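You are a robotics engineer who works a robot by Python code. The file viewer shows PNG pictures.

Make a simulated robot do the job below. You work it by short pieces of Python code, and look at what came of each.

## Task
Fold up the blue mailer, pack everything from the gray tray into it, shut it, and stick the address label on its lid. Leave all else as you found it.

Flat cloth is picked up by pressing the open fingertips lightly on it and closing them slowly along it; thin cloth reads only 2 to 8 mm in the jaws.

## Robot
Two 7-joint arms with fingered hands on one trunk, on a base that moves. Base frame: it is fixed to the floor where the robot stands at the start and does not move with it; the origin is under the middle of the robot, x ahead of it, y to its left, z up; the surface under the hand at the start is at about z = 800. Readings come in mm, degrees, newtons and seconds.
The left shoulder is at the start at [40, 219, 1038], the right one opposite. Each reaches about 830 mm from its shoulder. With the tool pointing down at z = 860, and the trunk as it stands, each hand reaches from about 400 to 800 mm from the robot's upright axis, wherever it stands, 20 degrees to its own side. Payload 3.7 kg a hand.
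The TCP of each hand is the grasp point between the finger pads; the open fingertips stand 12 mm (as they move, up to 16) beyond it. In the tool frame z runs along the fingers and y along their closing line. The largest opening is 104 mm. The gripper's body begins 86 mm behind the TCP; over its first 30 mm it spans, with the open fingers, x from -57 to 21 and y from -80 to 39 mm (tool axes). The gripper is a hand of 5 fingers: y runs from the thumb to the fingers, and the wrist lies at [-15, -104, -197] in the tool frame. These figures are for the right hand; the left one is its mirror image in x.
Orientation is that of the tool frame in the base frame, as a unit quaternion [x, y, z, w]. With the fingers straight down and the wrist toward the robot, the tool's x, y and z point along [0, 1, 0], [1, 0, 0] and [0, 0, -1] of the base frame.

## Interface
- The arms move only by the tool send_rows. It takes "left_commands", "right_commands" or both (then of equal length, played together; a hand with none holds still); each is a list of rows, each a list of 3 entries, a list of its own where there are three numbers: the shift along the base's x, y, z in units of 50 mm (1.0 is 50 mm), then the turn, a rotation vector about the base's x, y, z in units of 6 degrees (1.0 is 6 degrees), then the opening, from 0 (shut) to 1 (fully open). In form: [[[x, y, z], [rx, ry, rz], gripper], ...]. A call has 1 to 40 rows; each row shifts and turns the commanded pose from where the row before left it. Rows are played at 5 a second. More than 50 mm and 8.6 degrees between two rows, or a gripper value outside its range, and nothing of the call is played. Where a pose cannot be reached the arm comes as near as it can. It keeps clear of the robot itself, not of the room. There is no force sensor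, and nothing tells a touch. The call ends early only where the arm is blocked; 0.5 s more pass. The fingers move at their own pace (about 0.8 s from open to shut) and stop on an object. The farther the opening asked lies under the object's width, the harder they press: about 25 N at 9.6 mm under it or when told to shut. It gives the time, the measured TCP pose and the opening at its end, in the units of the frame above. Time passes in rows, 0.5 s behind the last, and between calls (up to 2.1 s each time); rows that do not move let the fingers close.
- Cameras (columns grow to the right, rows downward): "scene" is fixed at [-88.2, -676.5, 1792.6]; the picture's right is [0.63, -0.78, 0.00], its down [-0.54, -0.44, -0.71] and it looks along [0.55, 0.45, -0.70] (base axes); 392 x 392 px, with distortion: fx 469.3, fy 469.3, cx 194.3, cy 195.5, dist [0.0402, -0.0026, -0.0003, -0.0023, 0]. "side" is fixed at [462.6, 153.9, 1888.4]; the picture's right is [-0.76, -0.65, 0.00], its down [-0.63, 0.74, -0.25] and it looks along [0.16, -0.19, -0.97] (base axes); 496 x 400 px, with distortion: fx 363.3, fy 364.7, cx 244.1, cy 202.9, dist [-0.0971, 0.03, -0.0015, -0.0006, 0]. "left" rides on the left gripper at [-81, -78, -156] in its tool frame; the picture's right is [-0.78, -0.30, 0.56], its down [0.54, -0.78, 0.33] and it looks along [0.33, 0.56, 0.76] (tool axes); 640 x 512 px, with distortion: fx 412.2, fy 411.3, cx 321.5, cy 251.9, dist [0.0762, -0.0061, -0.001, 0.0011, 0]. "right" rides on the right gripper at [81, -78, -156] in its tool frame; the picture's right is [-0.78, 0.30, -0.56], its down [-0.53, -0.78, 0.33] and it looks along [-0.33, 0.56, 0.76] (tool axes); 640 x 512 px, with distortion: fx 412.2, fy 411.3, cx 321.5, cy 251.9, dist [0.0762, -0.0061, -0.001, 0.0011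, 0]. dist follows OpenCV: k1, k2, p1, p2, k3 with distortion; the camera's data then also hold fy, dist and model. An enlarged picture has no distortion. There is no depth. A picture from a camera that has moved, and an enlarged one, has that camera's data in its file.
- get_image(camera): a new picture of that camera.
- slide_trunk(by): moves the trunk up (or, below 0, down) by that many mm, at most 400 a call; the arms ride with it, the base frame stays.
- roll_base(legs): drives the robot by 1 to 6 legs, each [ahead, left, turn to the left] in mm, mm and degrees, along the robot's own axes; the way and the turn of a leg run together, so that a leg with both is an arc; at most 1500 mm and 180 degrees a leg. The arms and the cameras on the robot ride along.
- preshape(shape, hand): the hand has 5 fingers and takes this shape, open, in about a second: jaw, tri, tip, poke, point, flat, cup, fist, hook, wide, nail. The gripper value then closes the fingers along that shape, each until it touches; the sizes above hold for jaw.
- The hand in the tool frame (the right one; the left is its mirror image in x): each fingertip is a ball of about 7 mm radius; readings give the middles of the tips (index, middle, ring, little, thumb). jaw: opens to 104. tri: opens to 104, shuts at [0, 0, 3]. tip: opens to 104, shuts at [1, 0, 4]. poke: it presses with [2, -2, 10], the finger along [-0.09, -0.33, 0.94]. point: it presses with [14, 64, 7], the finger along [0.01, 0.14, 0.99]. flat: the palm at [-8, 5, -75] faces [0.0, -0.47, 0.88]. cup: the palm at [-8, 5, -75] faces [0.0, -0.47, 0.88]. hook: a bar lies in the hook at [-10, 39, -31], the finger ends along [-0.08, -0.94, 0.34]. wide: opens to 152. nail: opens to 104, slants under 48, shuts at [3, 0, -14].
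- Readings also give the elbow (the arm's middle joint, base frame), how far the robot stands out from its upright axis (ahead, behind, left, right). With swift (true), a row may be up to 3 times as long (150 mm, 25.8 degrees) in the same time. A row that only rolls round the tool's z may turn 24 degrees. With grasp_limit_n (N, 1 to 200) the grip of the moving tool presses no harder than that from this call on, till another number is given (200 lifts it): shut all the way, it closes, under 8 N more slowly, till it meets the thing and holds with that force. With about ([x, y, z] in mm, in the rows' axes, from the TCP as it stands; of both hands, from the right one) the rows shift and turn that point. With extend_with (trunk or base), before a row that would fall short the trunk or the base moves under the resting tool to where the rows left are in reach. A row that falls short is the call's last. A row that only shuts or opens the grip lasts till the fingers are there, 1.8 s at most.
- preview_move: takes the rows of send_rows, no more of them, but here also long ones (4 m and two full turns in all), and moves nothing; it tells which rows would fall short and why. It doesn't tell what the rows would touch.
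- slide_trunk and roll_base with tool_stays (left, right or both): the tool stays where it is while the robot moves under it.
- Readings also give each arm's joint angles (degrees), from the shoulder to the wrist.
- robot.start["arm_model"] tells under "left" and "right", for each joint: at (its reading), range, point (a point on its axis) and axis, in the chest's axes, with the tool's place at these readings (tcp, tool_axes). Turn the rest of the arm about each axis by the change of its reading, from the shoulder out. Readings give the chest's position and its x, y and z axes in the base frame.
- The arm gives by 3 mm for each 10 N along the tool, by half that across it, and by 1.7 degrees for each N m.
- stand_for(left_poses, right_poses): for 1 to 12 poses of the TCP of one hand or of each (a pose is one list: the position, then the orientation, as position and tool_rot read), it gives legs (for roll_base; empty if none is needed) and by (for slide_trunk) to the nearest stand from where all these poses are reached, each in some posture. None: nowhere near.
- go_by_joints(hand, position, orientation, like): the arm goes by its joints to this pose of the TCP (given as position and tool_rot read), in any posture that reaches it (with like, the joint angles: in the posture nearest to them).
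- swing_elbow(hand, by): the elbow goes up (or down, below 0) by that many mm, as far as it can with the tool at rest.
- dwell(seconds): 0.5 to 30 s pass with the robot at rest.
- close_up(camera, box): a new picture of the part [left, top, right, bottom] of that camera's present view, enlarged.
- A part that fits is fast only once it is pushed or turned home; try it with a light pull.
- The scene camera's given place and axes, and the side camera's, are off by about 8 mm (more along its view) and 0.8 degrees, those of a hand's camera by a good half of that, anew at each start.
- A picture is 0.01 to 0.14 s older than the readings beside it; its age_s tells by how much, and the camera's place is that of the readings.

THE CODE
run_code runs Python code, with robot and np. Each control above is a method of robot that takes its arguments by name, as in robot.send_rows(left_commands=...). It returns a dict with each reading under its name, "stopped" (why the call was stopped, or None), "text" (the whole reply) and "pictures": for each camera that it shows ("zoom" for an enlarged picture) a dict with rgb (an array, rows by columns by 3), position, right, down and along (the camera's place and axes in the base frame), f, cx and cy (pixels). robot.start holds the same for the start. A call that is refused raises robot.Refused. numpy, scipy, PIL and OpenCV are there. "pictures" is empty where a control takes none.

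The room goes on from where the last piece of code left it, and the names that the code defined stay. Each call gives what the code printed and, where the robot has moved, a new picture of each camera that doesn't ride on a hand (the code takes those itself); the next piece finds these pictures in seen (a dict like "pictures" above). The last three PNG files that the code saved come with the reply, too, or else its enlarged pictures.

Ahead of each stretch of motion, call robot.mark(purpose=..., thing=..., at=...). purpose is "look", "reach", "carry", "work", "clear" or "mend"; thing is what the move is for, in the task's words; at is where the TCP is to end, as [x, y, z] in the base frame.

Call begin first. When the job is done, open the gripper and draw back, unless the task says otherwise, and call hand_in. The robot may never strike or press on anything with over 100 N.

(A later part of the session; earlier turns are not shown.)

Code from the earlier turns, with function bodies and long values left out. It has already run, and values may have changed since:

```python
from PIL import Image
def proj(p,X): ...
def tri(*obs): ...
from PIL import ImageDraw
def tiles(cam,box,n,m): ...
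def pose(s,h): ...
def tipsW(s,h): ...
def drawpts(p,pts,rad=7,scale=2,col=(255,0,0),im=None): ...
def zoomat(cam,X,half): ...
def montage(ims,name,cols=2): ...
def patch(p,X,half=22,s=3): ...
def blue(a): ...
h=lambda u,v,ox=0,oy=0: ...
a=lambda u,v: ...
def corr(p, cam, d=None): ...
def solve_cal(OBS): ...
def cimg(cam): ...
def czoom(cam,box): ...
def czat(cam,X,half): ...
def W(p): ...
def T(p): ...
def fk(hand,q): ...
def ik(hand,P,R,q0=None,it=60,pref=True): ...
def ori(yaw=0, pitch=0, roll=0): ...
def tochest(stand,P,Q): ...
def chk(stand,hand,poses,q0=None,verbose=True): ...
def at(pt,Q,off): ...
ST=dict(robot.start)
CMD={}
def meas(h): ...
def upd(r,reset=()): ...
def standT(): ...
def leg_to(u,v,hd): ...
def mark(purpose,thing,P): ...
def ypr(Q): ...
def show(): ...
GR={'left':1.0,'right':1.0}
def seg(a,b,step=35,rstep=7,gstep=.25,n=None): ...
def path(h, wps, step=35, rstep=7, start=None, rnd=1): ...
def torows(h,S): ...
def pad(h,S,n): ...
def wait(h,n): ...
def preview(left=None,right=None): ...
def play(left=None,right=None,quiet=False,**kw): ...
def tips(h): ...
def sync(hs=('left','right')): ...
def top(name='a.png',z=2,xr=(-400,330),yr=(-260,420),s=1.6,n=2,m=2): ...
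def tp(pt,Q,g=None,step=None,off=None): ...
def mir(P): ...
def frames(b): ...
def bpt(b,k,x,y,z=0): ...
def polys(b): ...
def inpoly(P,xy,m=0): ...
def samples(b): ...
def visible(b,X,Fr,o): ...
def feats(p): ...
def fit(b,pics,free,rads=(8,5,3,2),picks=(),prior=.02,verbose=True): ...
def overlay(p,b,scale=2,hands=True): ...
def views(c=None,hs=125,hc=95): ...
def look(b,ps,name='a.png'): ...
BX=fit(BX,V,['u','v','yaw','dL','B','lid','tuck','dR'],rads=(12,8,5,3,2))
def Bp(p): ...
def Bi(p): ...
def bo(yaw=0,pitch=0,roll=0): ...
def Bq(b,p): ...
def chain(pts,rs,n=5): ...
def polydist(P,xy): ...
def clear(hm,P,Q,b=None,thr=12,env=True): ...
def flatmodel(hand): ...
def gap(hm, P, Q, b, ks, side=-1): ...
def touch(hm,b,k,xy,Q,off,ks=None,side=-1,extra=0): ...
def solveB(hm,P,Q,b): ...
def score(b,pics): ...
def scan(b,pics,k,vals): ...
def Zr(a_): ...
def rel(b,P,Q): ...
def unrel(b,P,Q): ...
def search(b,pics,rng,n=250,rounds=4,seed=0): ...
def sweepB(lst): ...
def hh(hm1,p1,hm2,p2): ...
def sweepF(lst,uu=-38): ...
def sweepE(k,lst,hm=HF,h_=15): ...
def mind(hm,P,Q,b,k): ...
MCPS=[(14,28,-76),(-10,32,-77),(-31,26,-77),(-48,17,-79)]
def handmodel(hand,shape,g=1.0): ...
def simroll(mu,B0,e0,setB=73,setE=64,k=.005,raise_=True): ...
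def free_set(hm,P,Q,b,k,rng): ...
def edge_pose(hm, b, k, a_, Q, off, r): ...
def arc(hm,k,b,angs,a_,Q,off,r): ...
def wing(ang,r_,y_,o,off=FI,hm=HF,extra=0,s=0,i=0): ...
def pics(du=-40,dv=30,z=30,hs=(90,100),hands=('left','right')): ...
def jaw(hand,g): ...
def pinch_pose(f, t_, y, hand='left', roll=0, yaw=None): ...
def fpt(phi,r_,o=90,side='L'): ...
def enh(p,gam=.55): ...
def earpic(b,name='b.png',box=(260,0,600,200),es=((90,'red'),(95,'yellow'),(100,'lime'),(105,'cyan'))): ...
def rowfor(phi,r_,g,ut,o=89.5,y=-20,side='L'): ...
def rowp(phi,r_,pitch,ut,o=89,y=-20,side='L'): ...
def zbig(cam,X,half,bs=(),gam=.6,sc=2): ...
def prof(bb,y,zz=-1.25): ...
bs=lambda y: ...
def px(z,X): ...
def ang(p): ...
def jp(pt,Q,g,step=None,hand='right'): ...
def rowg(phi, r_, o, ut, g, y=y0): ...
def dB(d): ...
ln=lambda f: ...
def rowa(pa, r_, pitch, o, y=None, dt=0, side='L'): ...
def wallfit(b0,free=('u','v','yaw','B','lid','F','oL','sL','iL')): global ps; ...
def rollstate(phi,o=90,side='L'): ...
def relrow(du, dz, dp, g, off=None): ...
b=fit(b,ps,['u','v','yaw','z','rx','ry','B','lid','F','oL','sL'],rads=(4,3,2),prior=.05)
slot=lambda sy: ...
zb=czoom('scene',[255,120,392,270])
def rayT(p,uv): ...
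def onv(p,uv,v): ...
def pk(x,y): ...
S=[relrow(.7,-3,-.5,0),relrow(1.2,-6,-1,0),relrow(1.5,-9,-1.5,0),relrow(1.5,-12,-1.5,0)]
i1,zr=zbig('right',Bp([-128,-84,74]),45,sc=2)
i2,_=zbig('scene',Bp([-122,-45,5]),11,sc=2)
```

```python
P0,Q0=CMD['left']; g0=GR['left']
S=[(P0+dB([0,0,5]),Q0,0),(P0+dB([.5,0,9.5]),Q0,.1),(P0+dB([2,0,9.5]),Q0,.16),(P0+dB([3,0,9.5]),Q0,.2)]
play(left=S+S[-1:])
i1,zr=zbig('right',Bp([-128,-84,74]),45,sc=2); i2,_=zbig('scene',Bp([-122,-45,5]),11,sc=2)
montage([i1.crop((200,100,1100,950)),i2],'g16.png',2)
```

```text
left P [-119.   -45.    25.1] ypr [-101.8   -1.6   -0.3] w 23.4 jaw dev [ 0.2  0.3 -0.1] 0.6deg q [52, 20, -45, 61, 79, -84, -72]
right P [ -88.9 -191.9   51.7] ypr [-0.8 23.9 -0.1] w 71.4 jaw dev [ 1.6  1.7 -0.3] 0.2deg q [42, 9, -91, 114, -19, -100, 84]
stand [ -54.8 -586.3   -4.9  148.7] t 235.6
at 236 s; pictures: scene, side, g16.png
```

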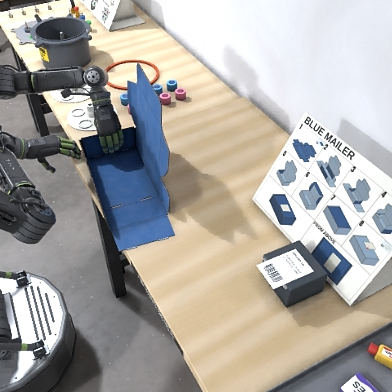

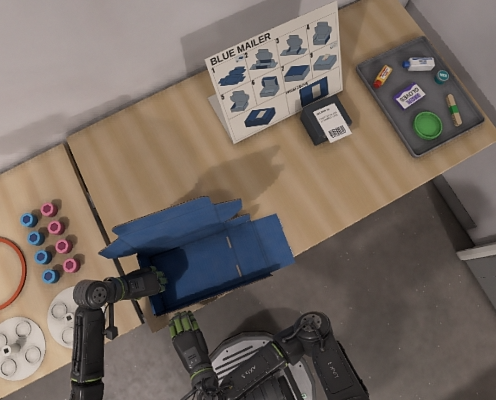

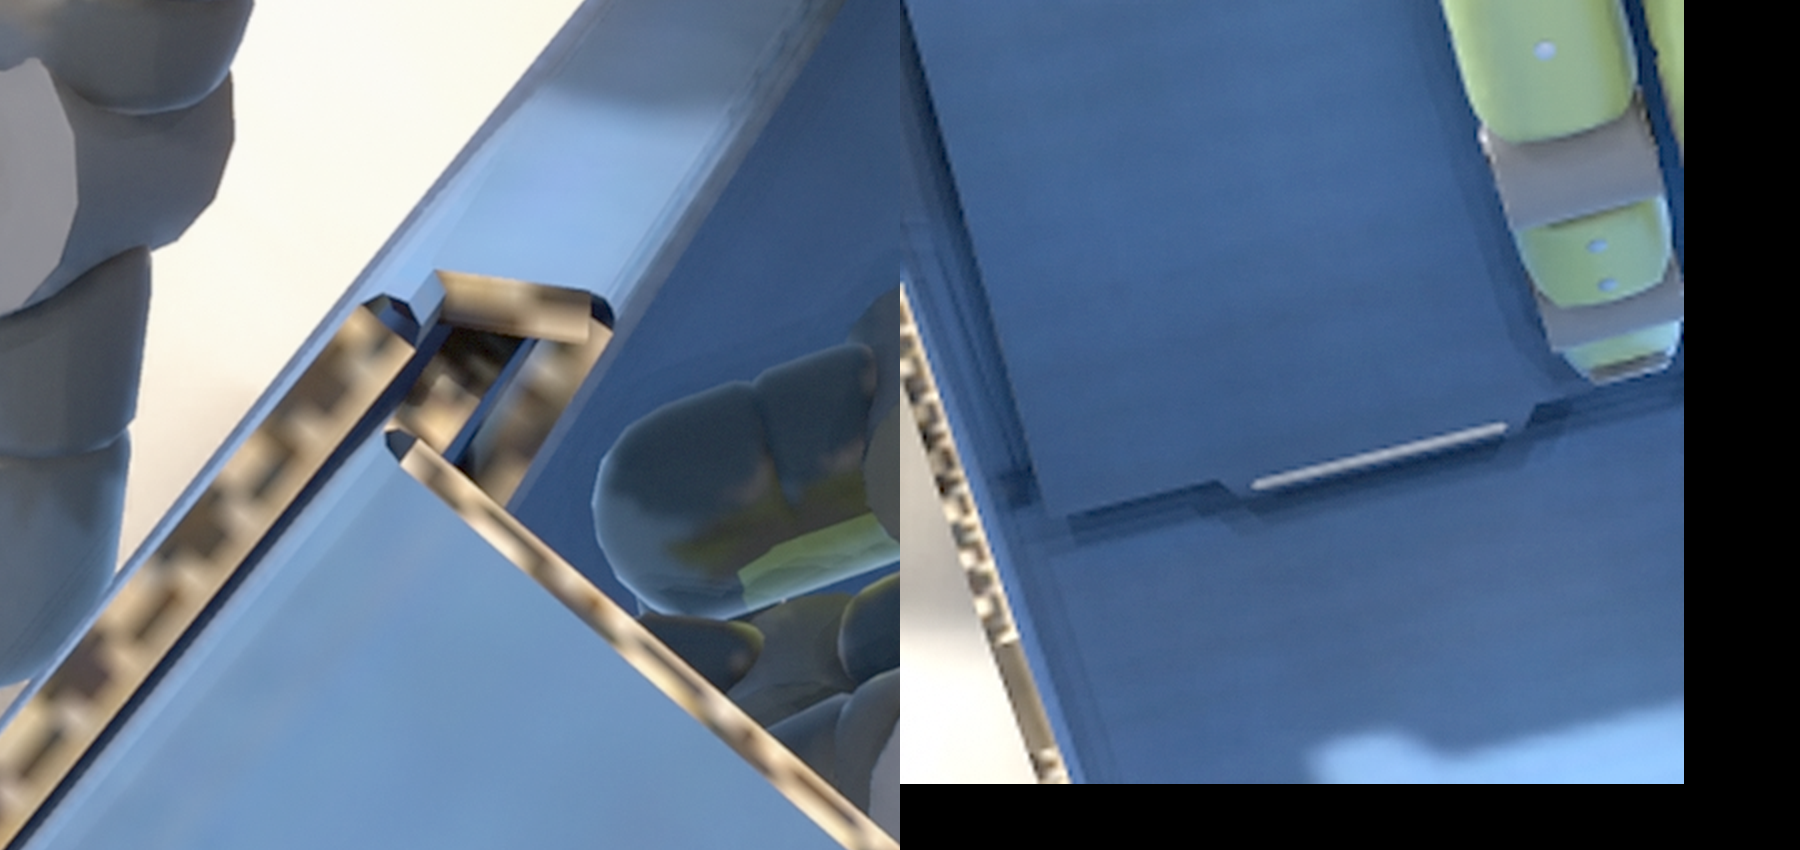

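```python
ps=pics(z=60); b={**BX,'sL':56,'iL':115,'oL':88.5}
b=fit(b,ps,['u','v','yaw','B','lid','F','oL','iL'],rads=(4,3,2),prior=.05); BX.update(b)
print(MCPS,[Bi(t).round(1) for t in tips('left')])
i1,zr=zbig('right',Bp([-120,-15,80]),110,sc=2)
d=ImageDraw.Draw(i1); P,Q=meas('left'); S_,N_=jaw('left',.2)
for s_,n_ in zip(S_,N_):
    if n_ in('index','thumb','palm'):
        X=W(P+Q.apply(s_[:3])); c=(proj(zr,X)+.5)*2; rr=s_[3]*zr['f']/((X-zr['position'])@zr['along'])*2
        d.ellipse([c[0]-rr,c[1]-rr,c[0]+rr,c[1]+rr],outline={'index':'red','thumb':'yellow','palm':'cyan'}[n_])
for v_ in (-40,-20,0,20):
    c=(proj(zr,W(Bp([-128,v_,84])))+.5)*2; d.ellipse([c[0]-4,c[1]-4,c[0]+4,c[1]+4],fill='magenta')
i1.save('g17.png')
# right fingertip on the wall top
HLn=jaw('left',.1)
for yw,pt,rl in ((10,20,0),(25,15,0),(35,20,0),(25,30,0),(45,10,10),(30,10,15)):
    Qx=bo(yw,pt,rl); Px,_=at(Bp([-128,-68,90]),Qx,[6,7+52*.3,4])
    print(yw,pt,rl,hh(HLn,(P,Q),jaw('right',.3),(Px,Qx)),clear(jaw('right',.3),Px,Qx,BX,thr=3)); chk(standT(),'right',[('',(Px,Qx))],np.array(ST['right_joint angles']))
```

```text
{'u': 10.5, 'v': -50.8, 'yaw': -8.8, 'B': 84.4, 'lid': 0.5, 'F': 85.5, 'oL': 89.1, 'iL': 116.4} med res 0.42
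[(14, 28, -76), (-10, 32, -77), (-31, 26, -77), (-48, 17, -79)] [array([-111.7,  -18.8,   21.8]), array([-112.5,   -4.6,   21.6]), array([-112.4,   12.4,   25.2]), array([-112.4,   27.8,   36. ]), array([-142. ,  -13.5,   24.4])]
10 20 0 palm-middle 12 ['index/sL- -2', 'index/iL- -2']
right  err 0.0 margin 24 [ 39.   1. -71. 102. -15. -91.  65.] elbow [ 244. -203. -241.] wrist [ 293.   72. -151.]
25 15 0 palm-middle 5 ['index/sL- -2', 'index/iL- -2']
right  err 0.0 margin 34 [ 55.  11. -80. 106.   9. -79.  67.] elbow [ 297. -259. -179.] wrist [ 322.   30. -135.]
35 20 0 palm-ring 2 ['thumb/F- -1', 'index/sL- -2', 'index/iL- -2']
right  err 0.0 margin 36 [ 52.  17. -79. 108.   7. -66.  60.] elbow [ 284. -291. -187.] wrist [ 327.   -3. -151.]
25 30 0 index-ring 10 ['thumb/F- 1', 'index/sL- -2', 'index/iL- -2']
right  err 0.0 margin 36 [ 41.  13. -77. 108. -17. -71.  67.] elbow [ 247. -269. -234.] wrist [ 288.   17. -186.]
45 10 10 palm-ring -10 ['thumb/F- -4', 'index/sL- -2', 'index/iL- -2']
right  err 0.0 margin 43 [ 59.  20. -77. 101.  39. -54.  46.] elbow [ 303. -310. -150.] wrist [ 391.  -31. -127.]
30 10 15 palm-middle -4 ['index/sL- -2', 'index/iL- -2']
right  err 0.0 margin 39 [ 54.  18. -75. 105.  25. -63.  65.] elbow [ 291. -298. -174.] wrist [ 363.  -17. -132.]
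at 236 s; pictures: g17.png
```

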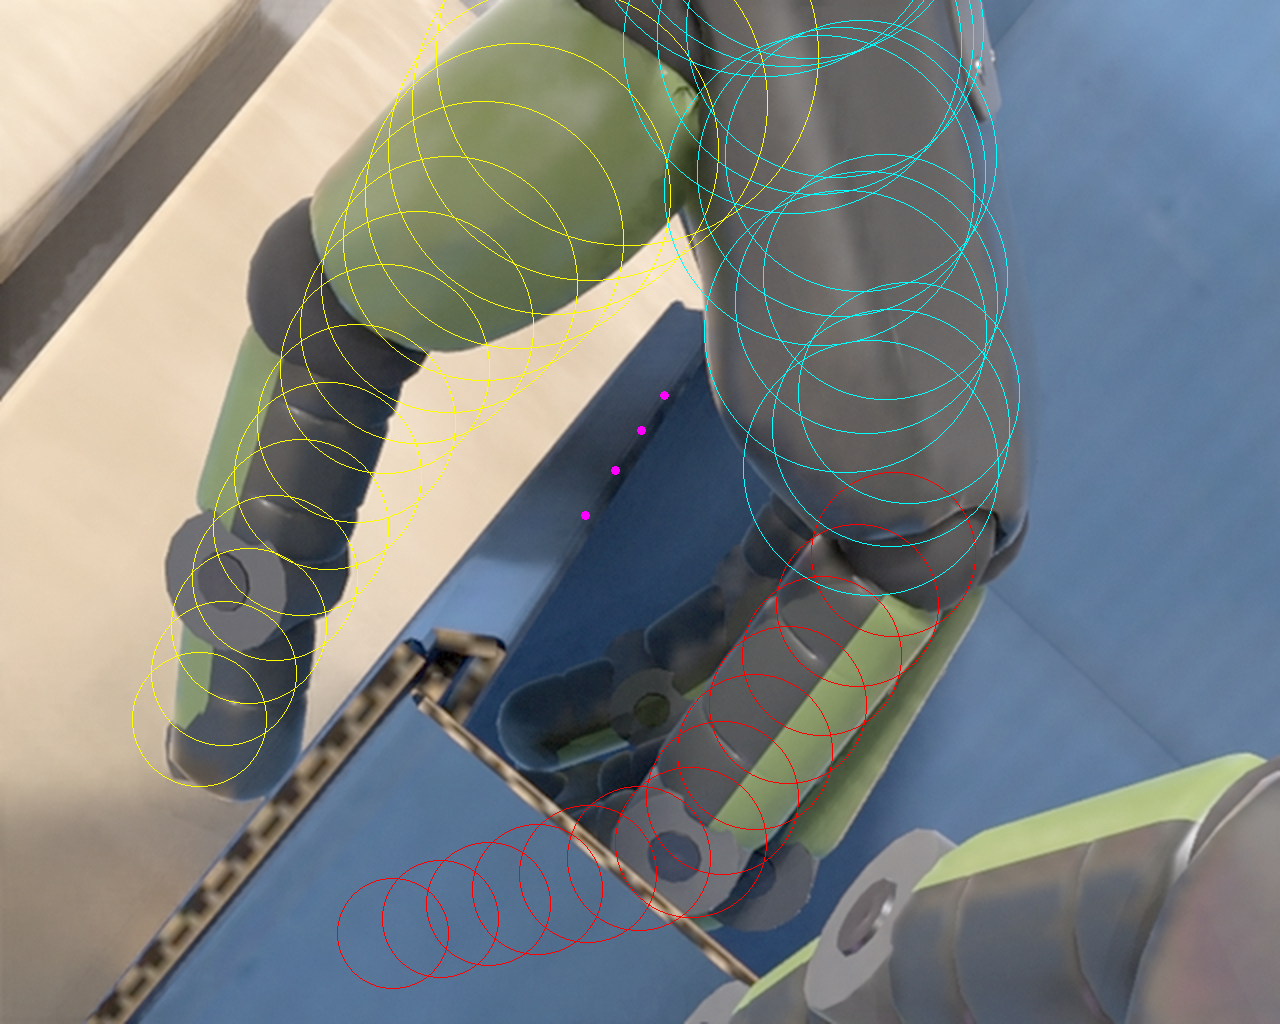

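```python
show()
ps=pics(z=60)
montage([Image.fromarray(enh(p,.7)['rgb']).resize((900,int(900*p['rgb'].shape[0]/p['rgb'].shape[1])),Image.LANCZOS) for p in ps],'n1.png',2)
print([Bi(t).round(1) for t in tips('left')])
print([Bi(t).round(1) for t in tips('right')])
```

```text
left P [-119.   -45.    25.1] ypr [-101.8   -1.6   -0.3] w 23.4 jaw dev [ 0.2  0.3 -0.1] 0.6deg q [52, 20, -45, 61, 79, -84, -72]
right P [ -88.9 -191.9   51.7] ypr [-0.8 23.9 -0.1] w 71.4 jaw dev [ 1.6  1.7 -0.3] 0.2deg q [42, 9, -91, 114, -19, -100, 84]
stand [ -54.8 -586.3   -4.9  148.7] t 235.6
[array([-111.7,  -18.8,   21.8]), array([-112.5,   -4.6,   21.6]), array([-112.4,   12.4,   25.2]), array([-112.4,   27.8,   36. ]), array([-142. ,  -13.5,   24.4])]
[array([ -89.1, -113.5,   65.9]), array([ -71.4, -112.9,   65.7]), array([ -54.4, -111.2,   69.4]), array([ -40.6, -113.9,   81.7]), array([ -71.2, -193.6,   31. ])]
at 236 s; pictures: n1.png
```

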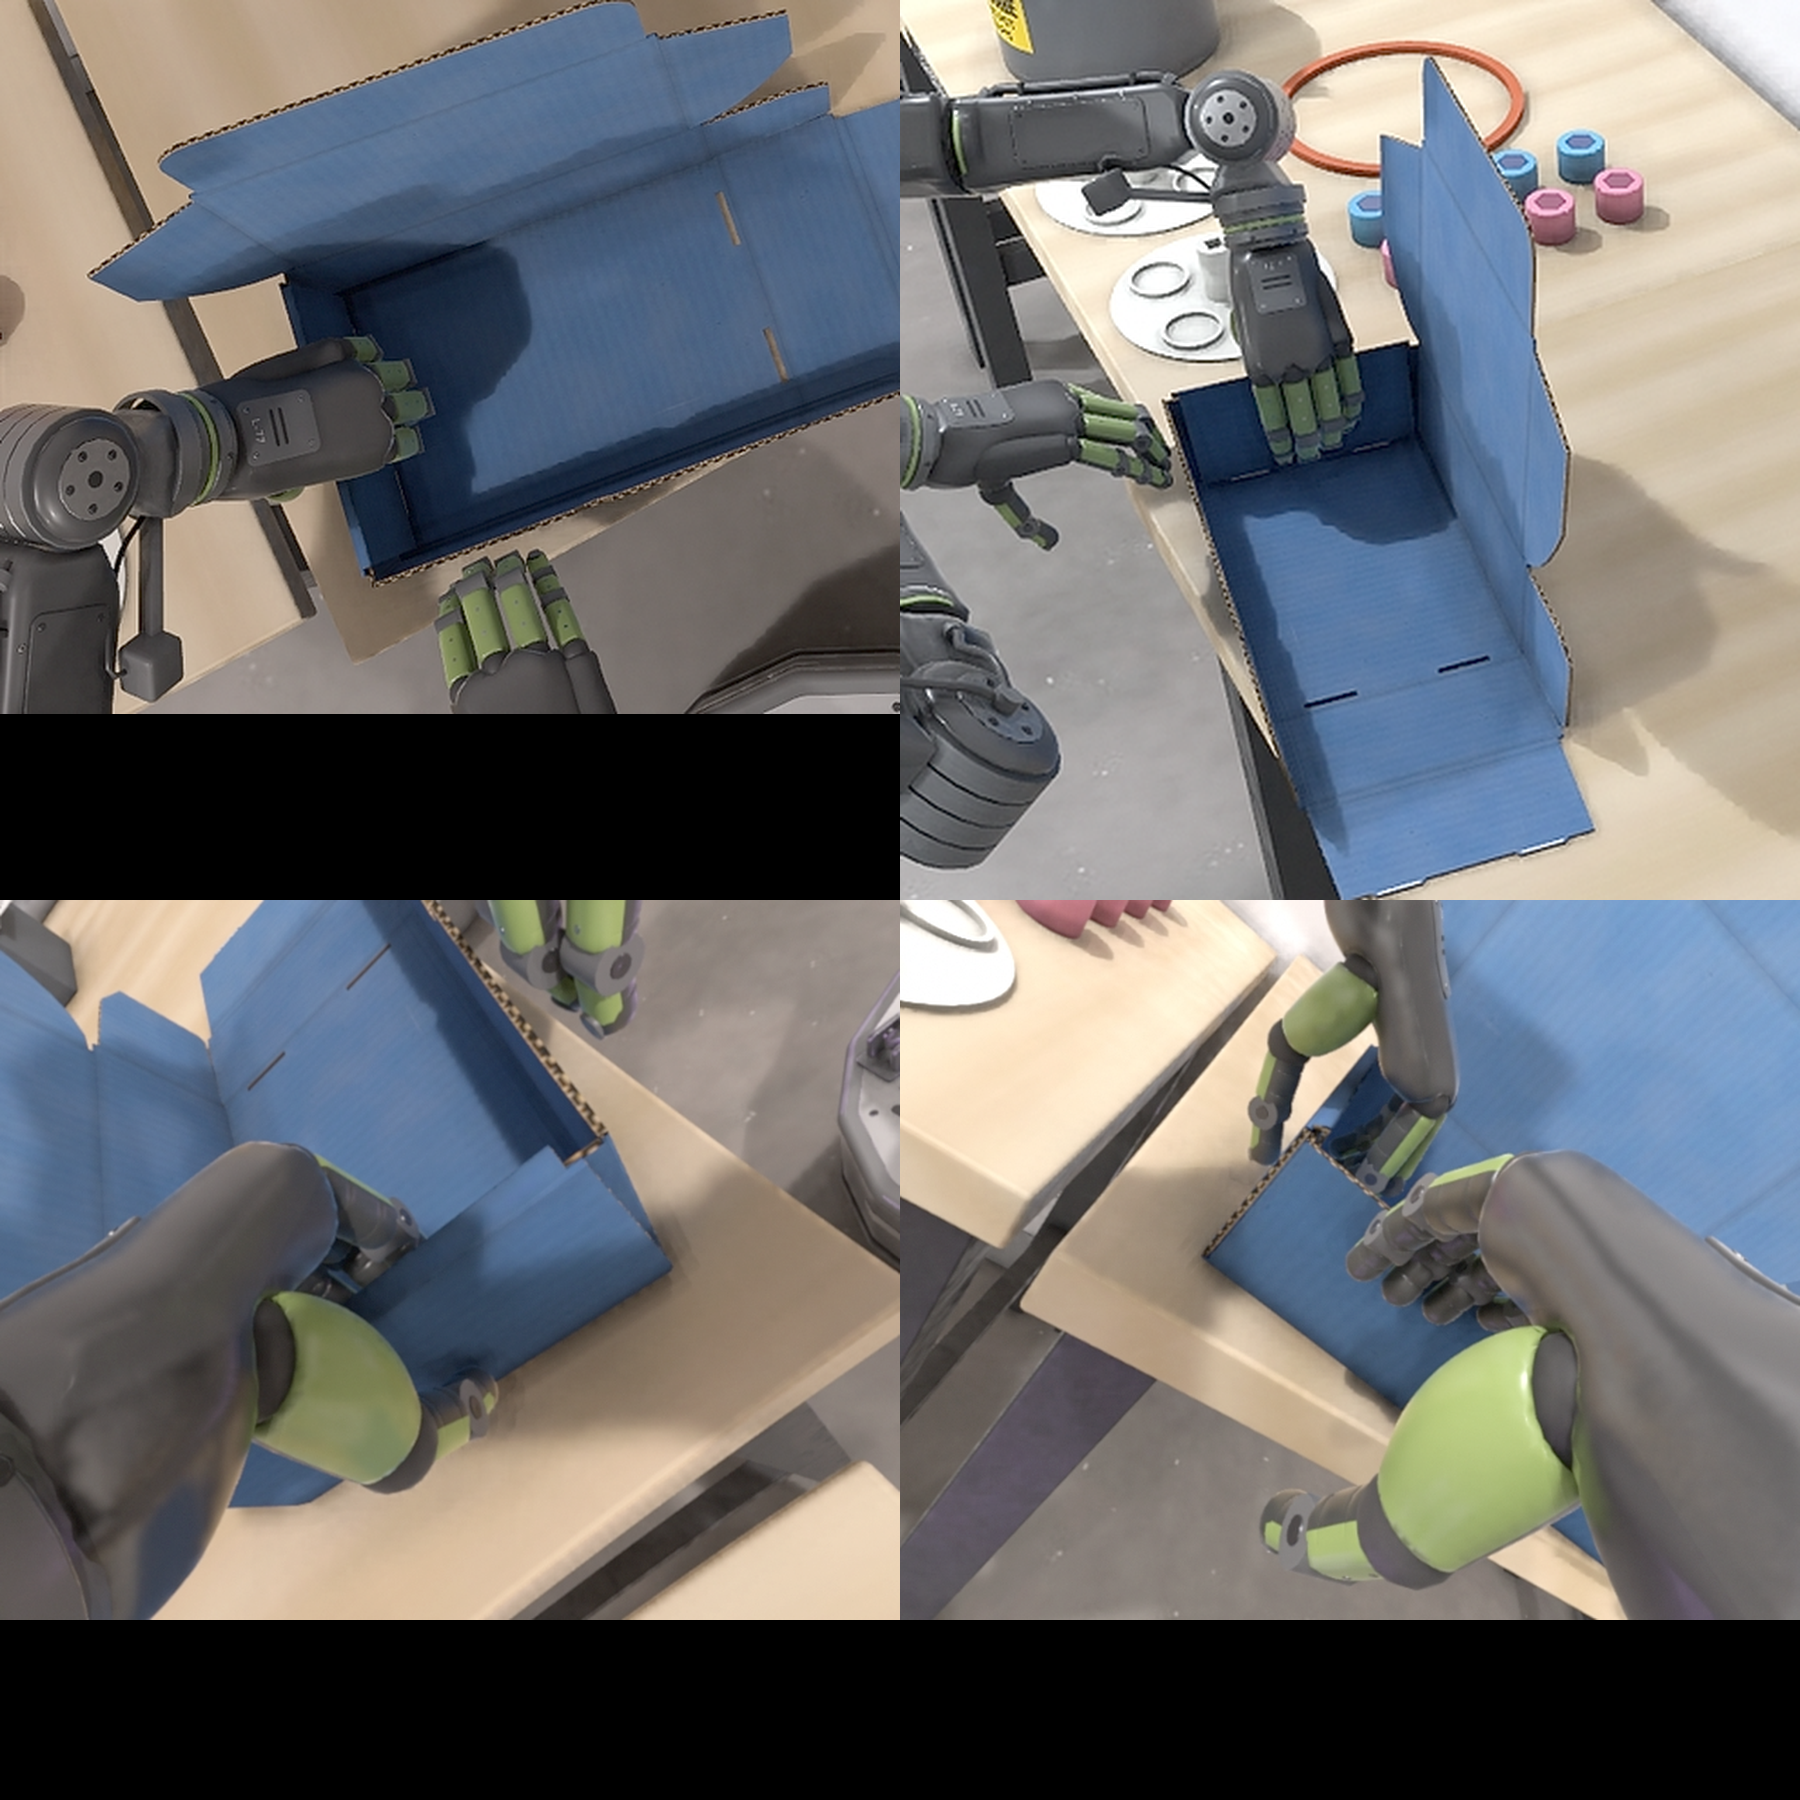

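```python
PL,QL=CMD['left']
g=.3
for yw,pt in ((10,20),(10,30),(25,30),(0,30),(15,35)):
    Q=bo(yw,pt,0)
    for dv in (0,12):
        P,_=at(Bp([-127.5,-70,86]),Q,[6,7+52*g,4])
        print(yw,pt,dv,hh(jaw('right',g),(P,Q),jaw('left',.1),(PL+dB([0,dv,0]),QL)),clear(jaw('right',g),P,Q,BX,thr=8))
for dv in (0,12): print(clear(jaw('left',.2),PL+dB([0,dv,0]),QL,BX,thr=20))
Q=bo(10,25,0)
P,_=at(Bp([-127.5,-70,86]),Q,[6,7+52*g,4])
P1,_=at(Bp([-112,-100,104]),Q,[6,7+52*g,4])
P2,_=at(Bp([-127.5,-72,102]),Q,[6,7+52*g,4])
R_=path('right',[(P1,Q,g),(P2,Q,g,25),(P,Q,g,10)])
preview(right=R_)
im,z=zbig('right',Bp([-130,-83,80]),45,sc=1); im.save('n2.png')
```

```text
10 20 0 middle-palm 12 ['index/eFL+ 2', 'index/oL+ 0', 'index/sL- -6', 'index/iL- -6']
10 20 12 middle-palm 23 ['index/eFL+ 2', 'index/oL+ 0', 'index/sL- -6', 'index/iL- -6']
10 30 0 middle-palm 18 ['index/eFL+ 2', 'index/oL+ 0', 'index/sL- -6', 'index/iL- -6']
10 30 12 middle-palm 30 ['index/eFL+ 2', 'index/oL+ 0', 'index/sL- -6', 'index/iL- -6']
25 30 0 ring-index 11 ['thumb/F- 4', 'index/eFL+ 2', 'index/oL+ 0', 'index/sL- -6', 'middle/sL+ 8', 'index/iL- -6', 'middle/iL- 8']
25 30 12 ring-index 23 ['thumb/F- 4', 'index/eFL+ 2', 'index/oL+ 0', 'index/sL- -6', 'middle/sL+ 8', 'index/iL- -6', 'middle/iL- 8']
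0 30 0 middle-palm 21 ['index/eFL+ 2', 'index/oL+ 0', 'index/sL- -6', 'index/iL- -6']
0 30 12 middle-palm 33 ['index/eFL+ 2', 'index/oL+ 0', 'index/sL- -6', 'index/iL- -6']
15 35 0 ring-index 18 ['thumb/F- 5', 'index/eFL+ 2', 'index/oL+ 0', 'index/sL- -6', 'index/iL- -6']
15 35 12 ring-index 30 ['thumb/F- 5', 'index/eFL+ 2', 'index/oL+ 0', 'index/sL- -6', 'index/iL- -6']
['index/floor+ 11', 'middle/floor+ 11', 'ring/floor+ 15', 'thumb/floor+ 17', 'middle/eBL+ 9', 'ring/eBL+ 7', 'little/eBL+ 10', 'index/eFL+ 8', 'middle/eFL+ 8', 'ring/eFL+ 18', 'thumb/eFL- 10', 'index/oL+ 12', 'middle/oL+ 13', 'ring/oL+ 15', 'little/oL+ 17', 'thumb/oL- 5', 'palm/oL+ 20', 'little/sL+ 16', 'thumb/sL- 7', 'palm/sL- 14', 'index/iL- -2', 'middle/iL- -1', 'ring/iL- 1', 'little/iL- 5', 'thumb/iL+ 12', 'palm/iL- 14', 'index/table 14', 'middle/table 14', 'ring/table 18', 'thumb/table 14']
['index/floor+ 11', 'middle/floor+ 11', 'ring/floor+ 15', 'thumb/floor+ 17', 'index/eBL+ 12', 'middle/eBL+ 5', 'ring/eBL+ 8', 'little/eBL+ 11', 'thumb/eBL- 14', 'palm/eBL+ 19', 'index/eFL+ 7', 'middle/eFL+ 13', 'thumb/eFL- 11', 'index/oL+ 12', 'middle/oL+ 13', 'ring/oL+ 15', 'little/oL+ 17', 'thumb/oL- 5', 'palm/oL+ 20', 'little/sL+ 16', 'thumb/sL- 7', 'palm/sL- 14', 'index/iL- -2', 'middle/iL- -1', 'ring/iL- 1', 'little/iL- 5', 'thumb/iL+ 12', 'palm/iL- 14', 'index/table 14', 'middle/table 14', 'ring/table 18', 'thumb/table 14']
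preview 6 every row is in reach
right fingertips at the last pose, as now bent (base frame): [[639.0, 341.0, 895.0], [633.0, 325.0, 895.0], [626.0, 309.0, 899.0], [617.0, 298.0, 911.0], [562.0, 362.0, 859.0]]
at 236 s; pictures: scene, side, n2.png
```

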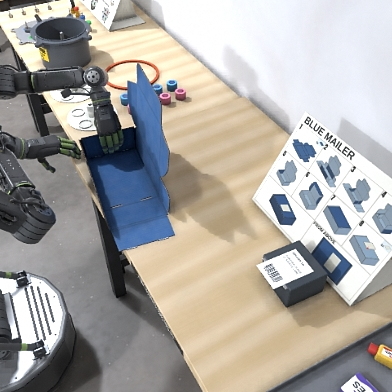

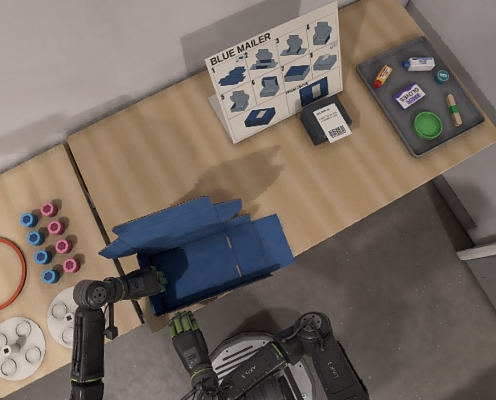

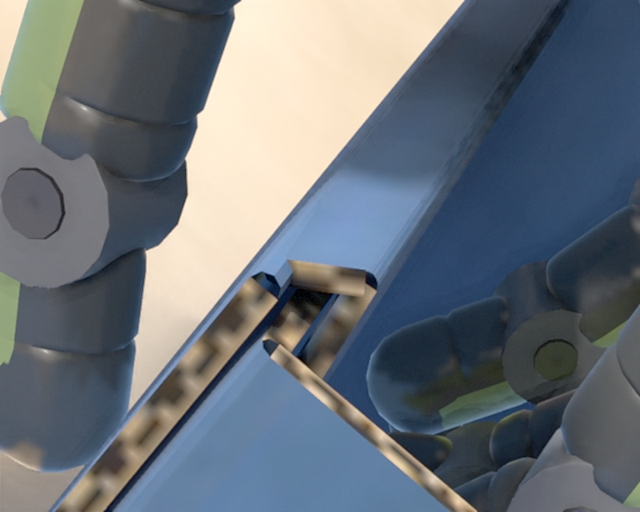

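```python
print(onv(z,(372,280),-82.5).round(1), onv(z,(292,265),-82.5).round(1))
g=.3; Q=bo(0,30,0); IO=[6,7+52*g,4]
P1,_=at(Bp([-108,-106,100]),Q,IO)
P2,_=at(Bp([-124,-80,103]),Q,IO)
P3,_=at(Bp([-127.5,-70,96]),Q,IO)
R_=path('right',[(P1,Q,.5,25),(P2,Q,g,25),(P3,Q,g,12)])
for p_,q_,g_ in R_: print(clear(jaw('right',g_),p_,q_,BX,thr=9))
mark('reach','top of the left side wall',P3)
play(right=R_)
print([Bi(t).round(1) for t in tips('right')])
im,z=zbig('right',Bp([-128,-75,85]),60,sc=1); im2,z2=zbig('left',Bp([-128,-72,85]),60,sc=1)
im3,z3=zbig('scene',Bp([-128,-60,60]),25,sc=1); im4,z4=zbig('side',Bp([-128,-60,80]),20,sc=1)
montage([im,im2,im3,im4],'n3.png',2)
```

```text
[-127.7  -82.5   82.9] [-133.   -82.5   79.6]
['middle/F- 8', 'ring/F- 8']
['middle/F- 9']
[]
[]
[]
['index/sL- 8', 'index/iL- 8']
['index/oL+ 9', 'index/sL- 4', 'index/iL- 4']
left P [-118.3  -44.2   26.4] ypr [-101.9   -1.6   -0.2] w 16.9 jaw dev [0.9 1.1 1.2] 0.6deg q [53, 20, -45, 61, 79, -84, -72]
right P [-123.  -124.6   89. ] ypr [-8.8 29.8 -0.3] w 30.6 jaw dev [ 0.6 -1.8  0.8] 0.4deg q [47, -2, -86, 98, -21, -101, 84]
stand [ -54.9 -586.4   -4.8  148.8] t 237.5
[array([-126.4,  -72.9,   97. ]), array([-110.5,  -72.5,   95.7]), array([-92.2, -73. , 101.3]), array([-79.3, -78.3, 112.1]), array([-120.5, -110.8,   76.9])]
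at 237 s; pictures: scene, side, n3.png
```

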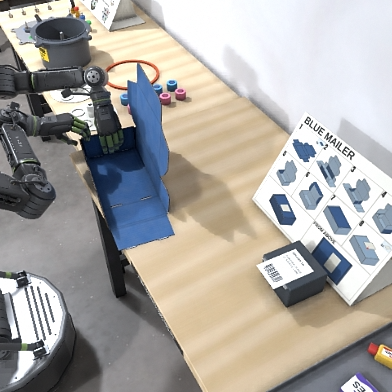

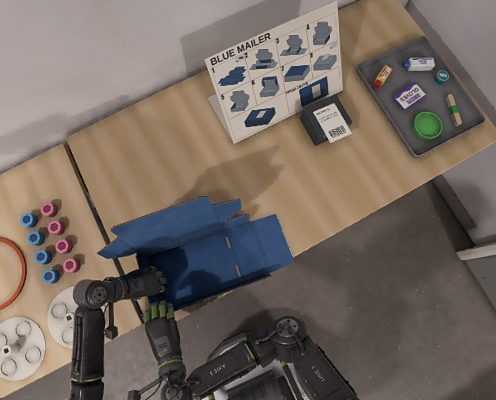

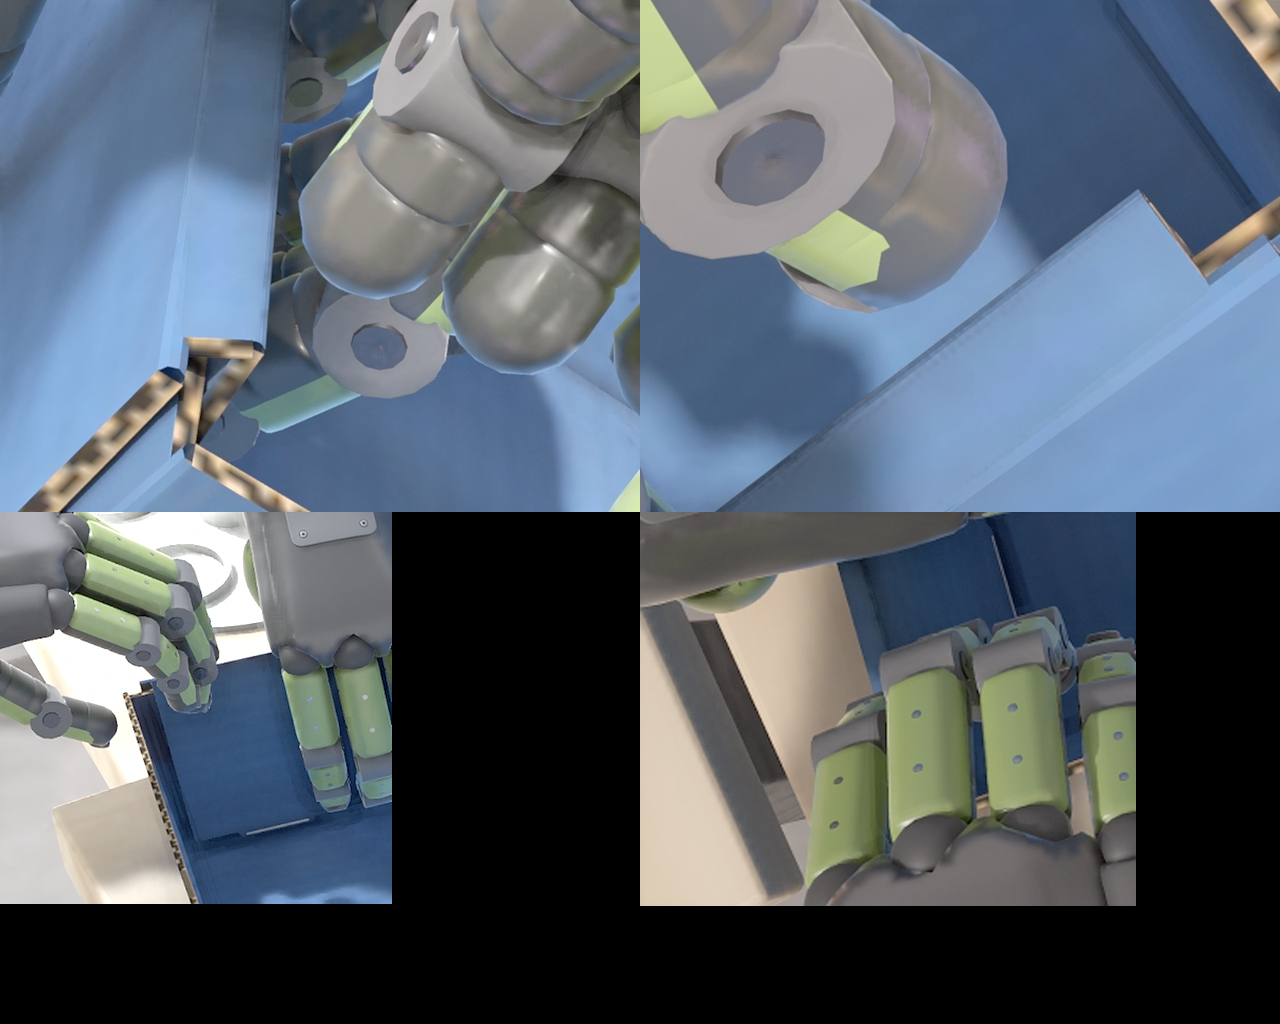

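```python
print('ridge',onv(z,(258,345),-82.5).round(1),'outer',onv(z,(188,342),-82.5).round(1),'ball',onv(z,(366,235),-72.9).round(1))
print(proj(z,W(tips('right')[0])), proj(z,W(Bp([-127.7,-72.9,83]))))
print('left cam ridge',onv(z2,(1140-640,192),-82.5).round(1), proj(z2,W(tips('right')[0])))
```

```text
ridge [-132.4  -82.5   83. ] outer [-137.2  -82.5   79.5] ball [-128.1  -72.9   92.3]
[415.16818261 210.88664833] [304.25152866 302.1624855 ]
left cam ridge [-128.7  -82.5   81. ] [226.02069326 143.35716352]
at 237 s; pictures: none, as the robot has not moved
```

```python
P3=CMD['right'][0]; Q=CMD['right'][1]
R_=path('right',[(P3+dB([-3,1,-3]),Q,.3,8),(P3+dB([-3,1,-13]),Q,.3,5)])
R_=R_+[R_[-1]]*3
PL,QL=CMD['left']
L_=wait('left',3)+[(PL+dB([-.5,0,0]),QL,.13),(PL+dB([-1,0,-.5]),QL,.06),(PL+dB([-1,0,-1]),QL,.05)]
mark('work','left side wall tabs',R_[-1][0])
play(left=L_,right=R_)
print([Bi(t).round(1) for t in tips('right')],[Bi(t).round(1) for t in tips('left')])
def four(nm):
    global z,z2,z3,z4
    im,z=zbig('right',Bp([-128,-75,82]),60,sc=1); im2,z2=zbig('left',Bp([-128,-72,82]),60,sc=1)
    im3,z3=zbig('scene',Bp([-122,-45,5]),11,sc=1); im4,z4=zbig('scene',Bp([-122,45,5]),11,sc=1)
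    montage([im,im2,im3.resize((512,512)),im4.resize((512,512))],nm,2)
four('n4.png')
```

```text
left P [-122.2  -44.6   24.6] ypr [-101.8   -1.7   -0.3] w 11.0 jaw dev [-2.   0.6  0.4] 0.5deg q [52, 20, -45, 61, 79, -84, -73]
right P [-126.6 -120.1   80.6] ypr [-8.9 30.8  0.2] w 31.4 jaw dev [-0.3  1.2  5.4] 0.8deg q [46, -3, -86, 95, -22, -100, 85]
stand [ -54.9 -586.4   -4.8  150.5] t 239.9
[array([-131.2,  -66.7,   88.9]), array([-113.4,  -67.6,   88.4]), array([-96.4, -69.4,  93. ]), array([-83.4, -74.9, 103.5]), array([-124.6, -108.8,   65.9])] [array([-121.7,  -20.3,   21.7]), array([-120.3,   -3.2,   21.8]), array([-119.2,   11.6,   24. ]), array([-117.7,   28.2,   35.6]), array([-139.1,  -13.2,   24.5])]
at 240 s; pictures: scene, side, n4.png
```

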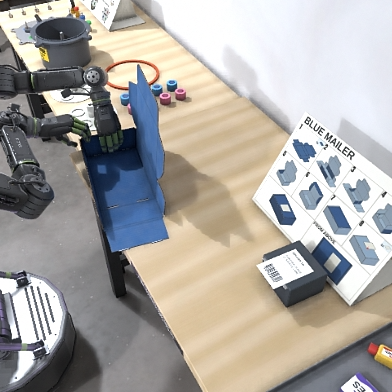

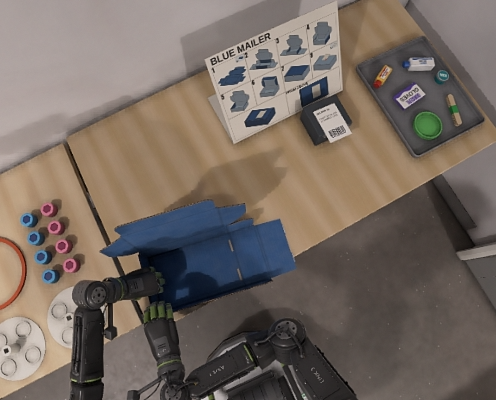

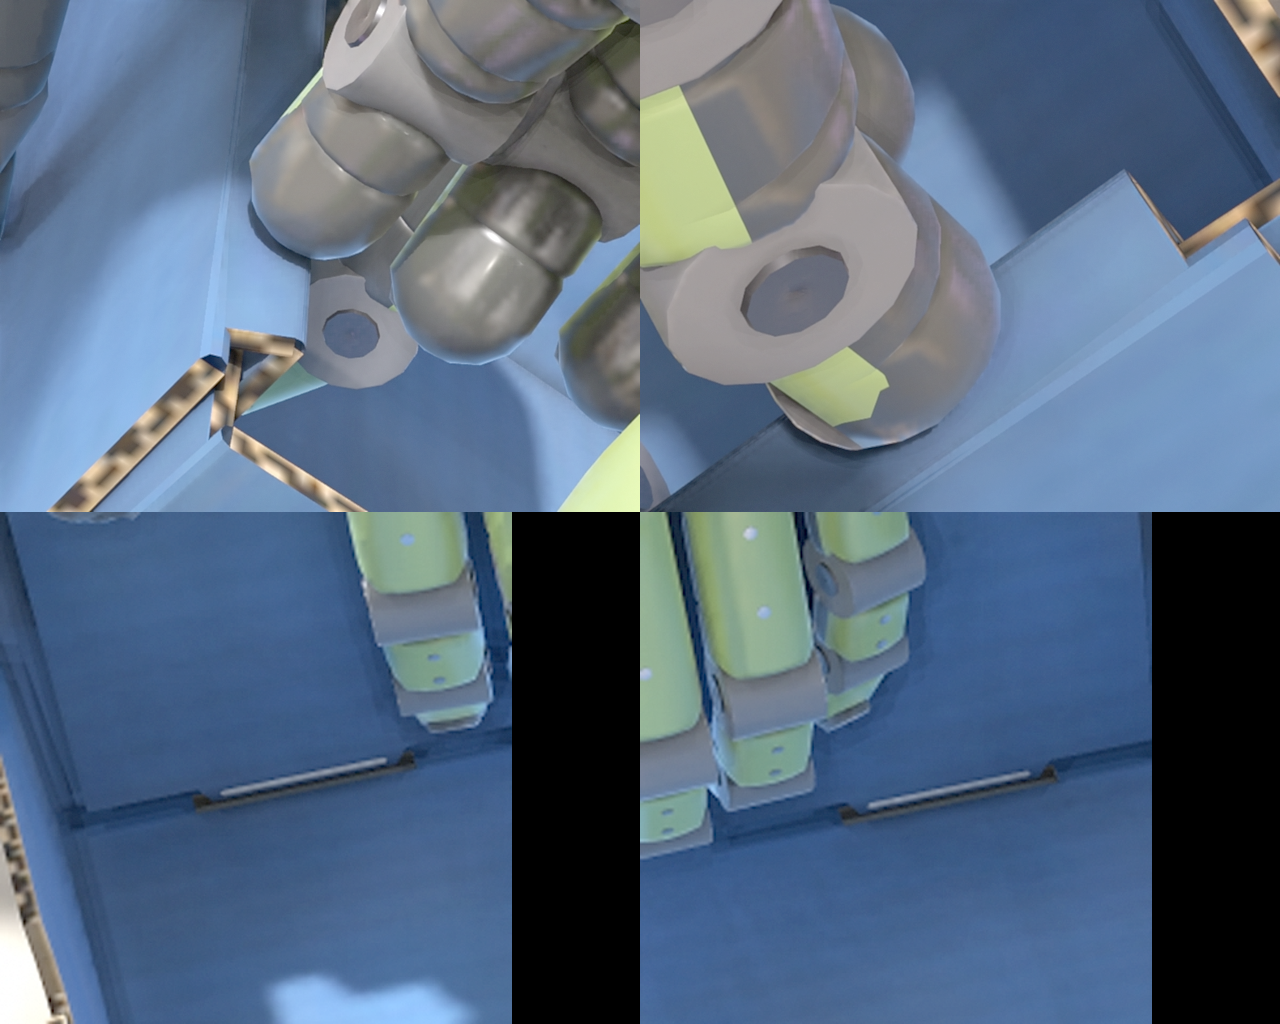

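```python
print('ridge',onv(z,(298,345),-82.5).round(1),'outer',onv(z,(228,333),-82.5).round(1))
P3=CMD['right'][0]; Q=CMD['right'][1]
R_=path('right',[(P3+dB([.5,-1,-7]),Q,.3,4)])
R_=R_+[R_[-1]]*1
PL,QL=CMD['left']
L_=[(PL+dB([0,0,-1]),QL,.05),(PL+dB([0,0,-2]),QL,.05)]
mark('work','left side wall tabs',R_[-1][0])
play(left=L_,right=R_)
print([Bi(t).round(1) for t in tips('right')],[Bi(t).round(1) for t in tips('left')])
four('n5.png')
```

```text
ridge [-130.1  -82.5   81.9] outer [-135.6  -82.5   79.3]
left P [-121.6  -44.7   24.3] ypr [-101.8   -1.6   -0.2] w 11.9 jaw dev [-1.4  0.4  2.1] 0.5deg q [53, 20, -45, 60, 79, -84, -73]
right P [-127.2 -121.6   79.4] ypr [-8.9 31.3  0.4] w 33.1 jaw dev [-1.2  0.8 11.2] 1.4deg q [46, -2, -87, 95, -23, -100, 86]
stand [ -54.9 -586.4   -4.8  149.5] t 241.0
[array([-130.9,  -66.7,   89.4]), array([-113.7,  -69.2,   87.4]), array([-96.7, -71.1,  91.9]), array([-83.6, -76.7, 102.3]), array([-125. , -110.2,   64.5])] [array([-121.9,  -21.3,   21.8]), array([-119.6,   -3.3,   21.5]), array([-119.8,   11.9,   25. ]), array([-117.8,   28.5,   35.1]), array([-140.5,  -13.7,   23.4])]
at 241 s; pictures: scene, side, n5.png
```

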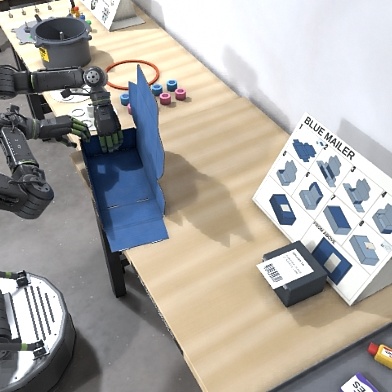

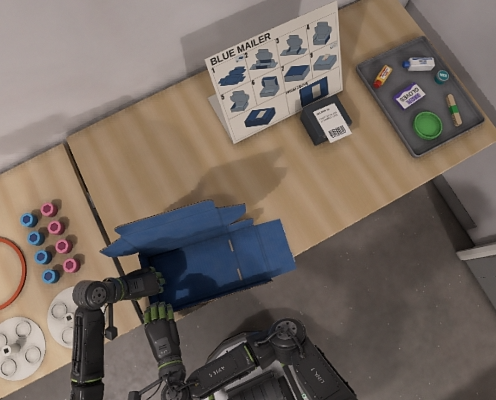

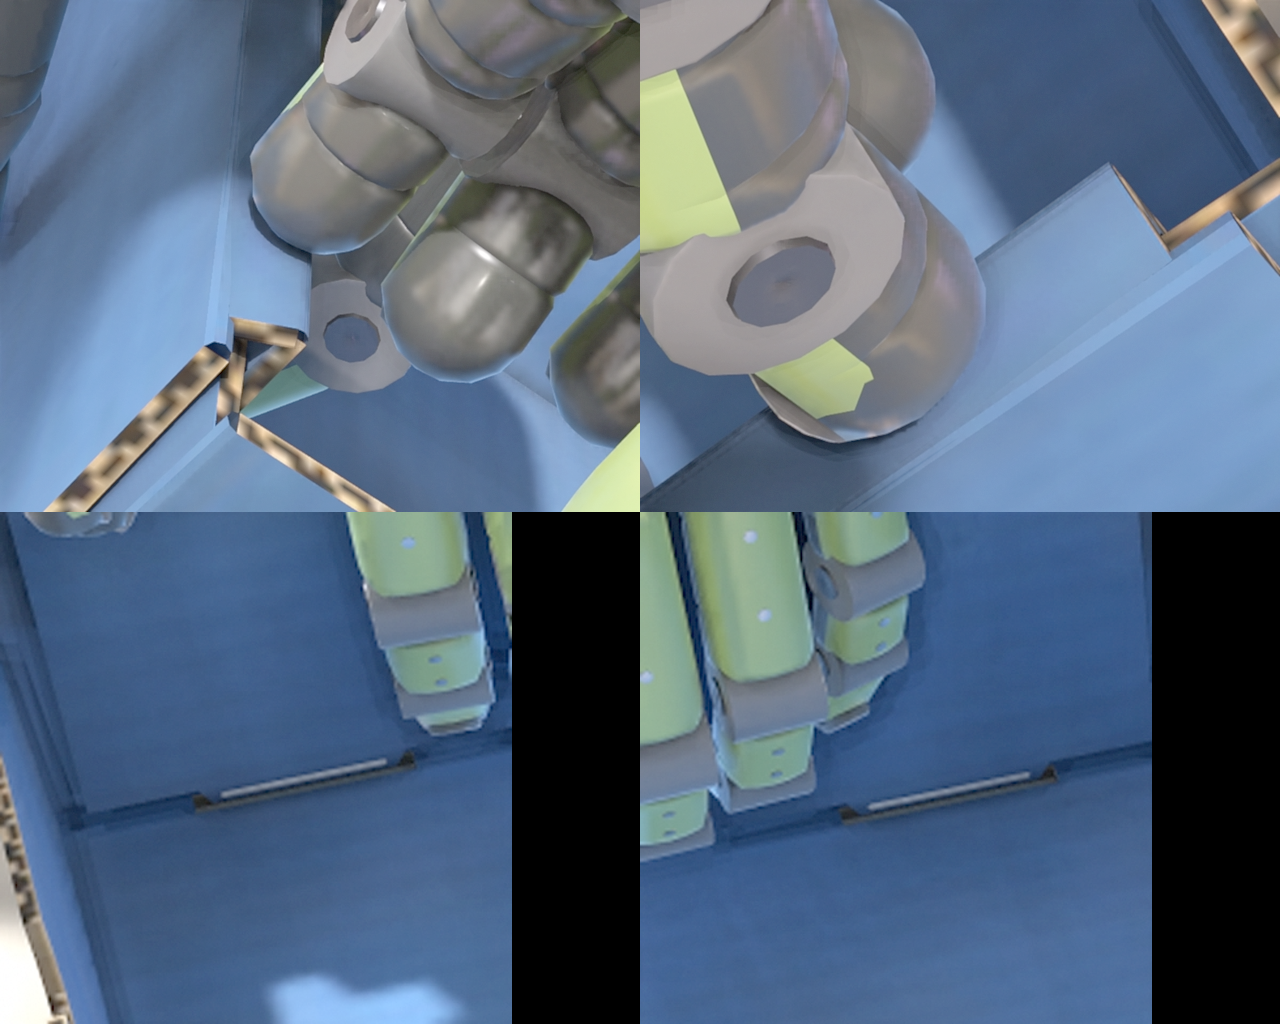

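```python
print('ridge',onv(z,(302,338),-82.5).round(1),'outer',onv(z,(232,323),-82.5).round(1))
b=wallfit(BX,('u','v','yaw','B','lid','F','oL'))
def stretch(z,sc=2,lo=1,hi=99.7):
    x=z['rgb'].astype(float); l=np.percentile(x,lo); h_=np.percentile(x,hi)
    x=np.clip((x-l)/(h_-l),0,1)**.7*255
    return Image.fromarray(x.astype(np.uint8)).resize((int(x.shape[1]*sc),int(x.shape[0]*sc)),Image.LANCZOS)
BX.update(b)
za=czat('side',W(Bp([-126,58,3])),7); zb=czat('scene',W(Bp([-126,58,3])),7)
zc=czat('side',W(Bp([126,58,3])),7); zd=czat('scene',W(Bp([126,58,3])),7)
montage([stretch(za),stretch(zb),stretch(zc),stretch(zd)],'n6.png',2)
print(Bi(T(za['position'])),Bi(T(zb['position'])),za['f'],zb['f'])
```

```text
ridge [-130.2  -82.5   82.5] outer [-136.   -82.5   80.1]
score 0.33
{'u': 6.6, 'v': -53.7, 'yaw': -9.9, 'B': 82.1, 'lid': 4.2, 'F': 85.7, 'oL': 92.7} med res 0.56
abs 186.0
[ 125.96403842 -109.12476134 1097.9102099 ] [1120.0776911  -145.92906828  997.71442117] 5307.4 7422.2
at 241 s; pictures: n6.png
```

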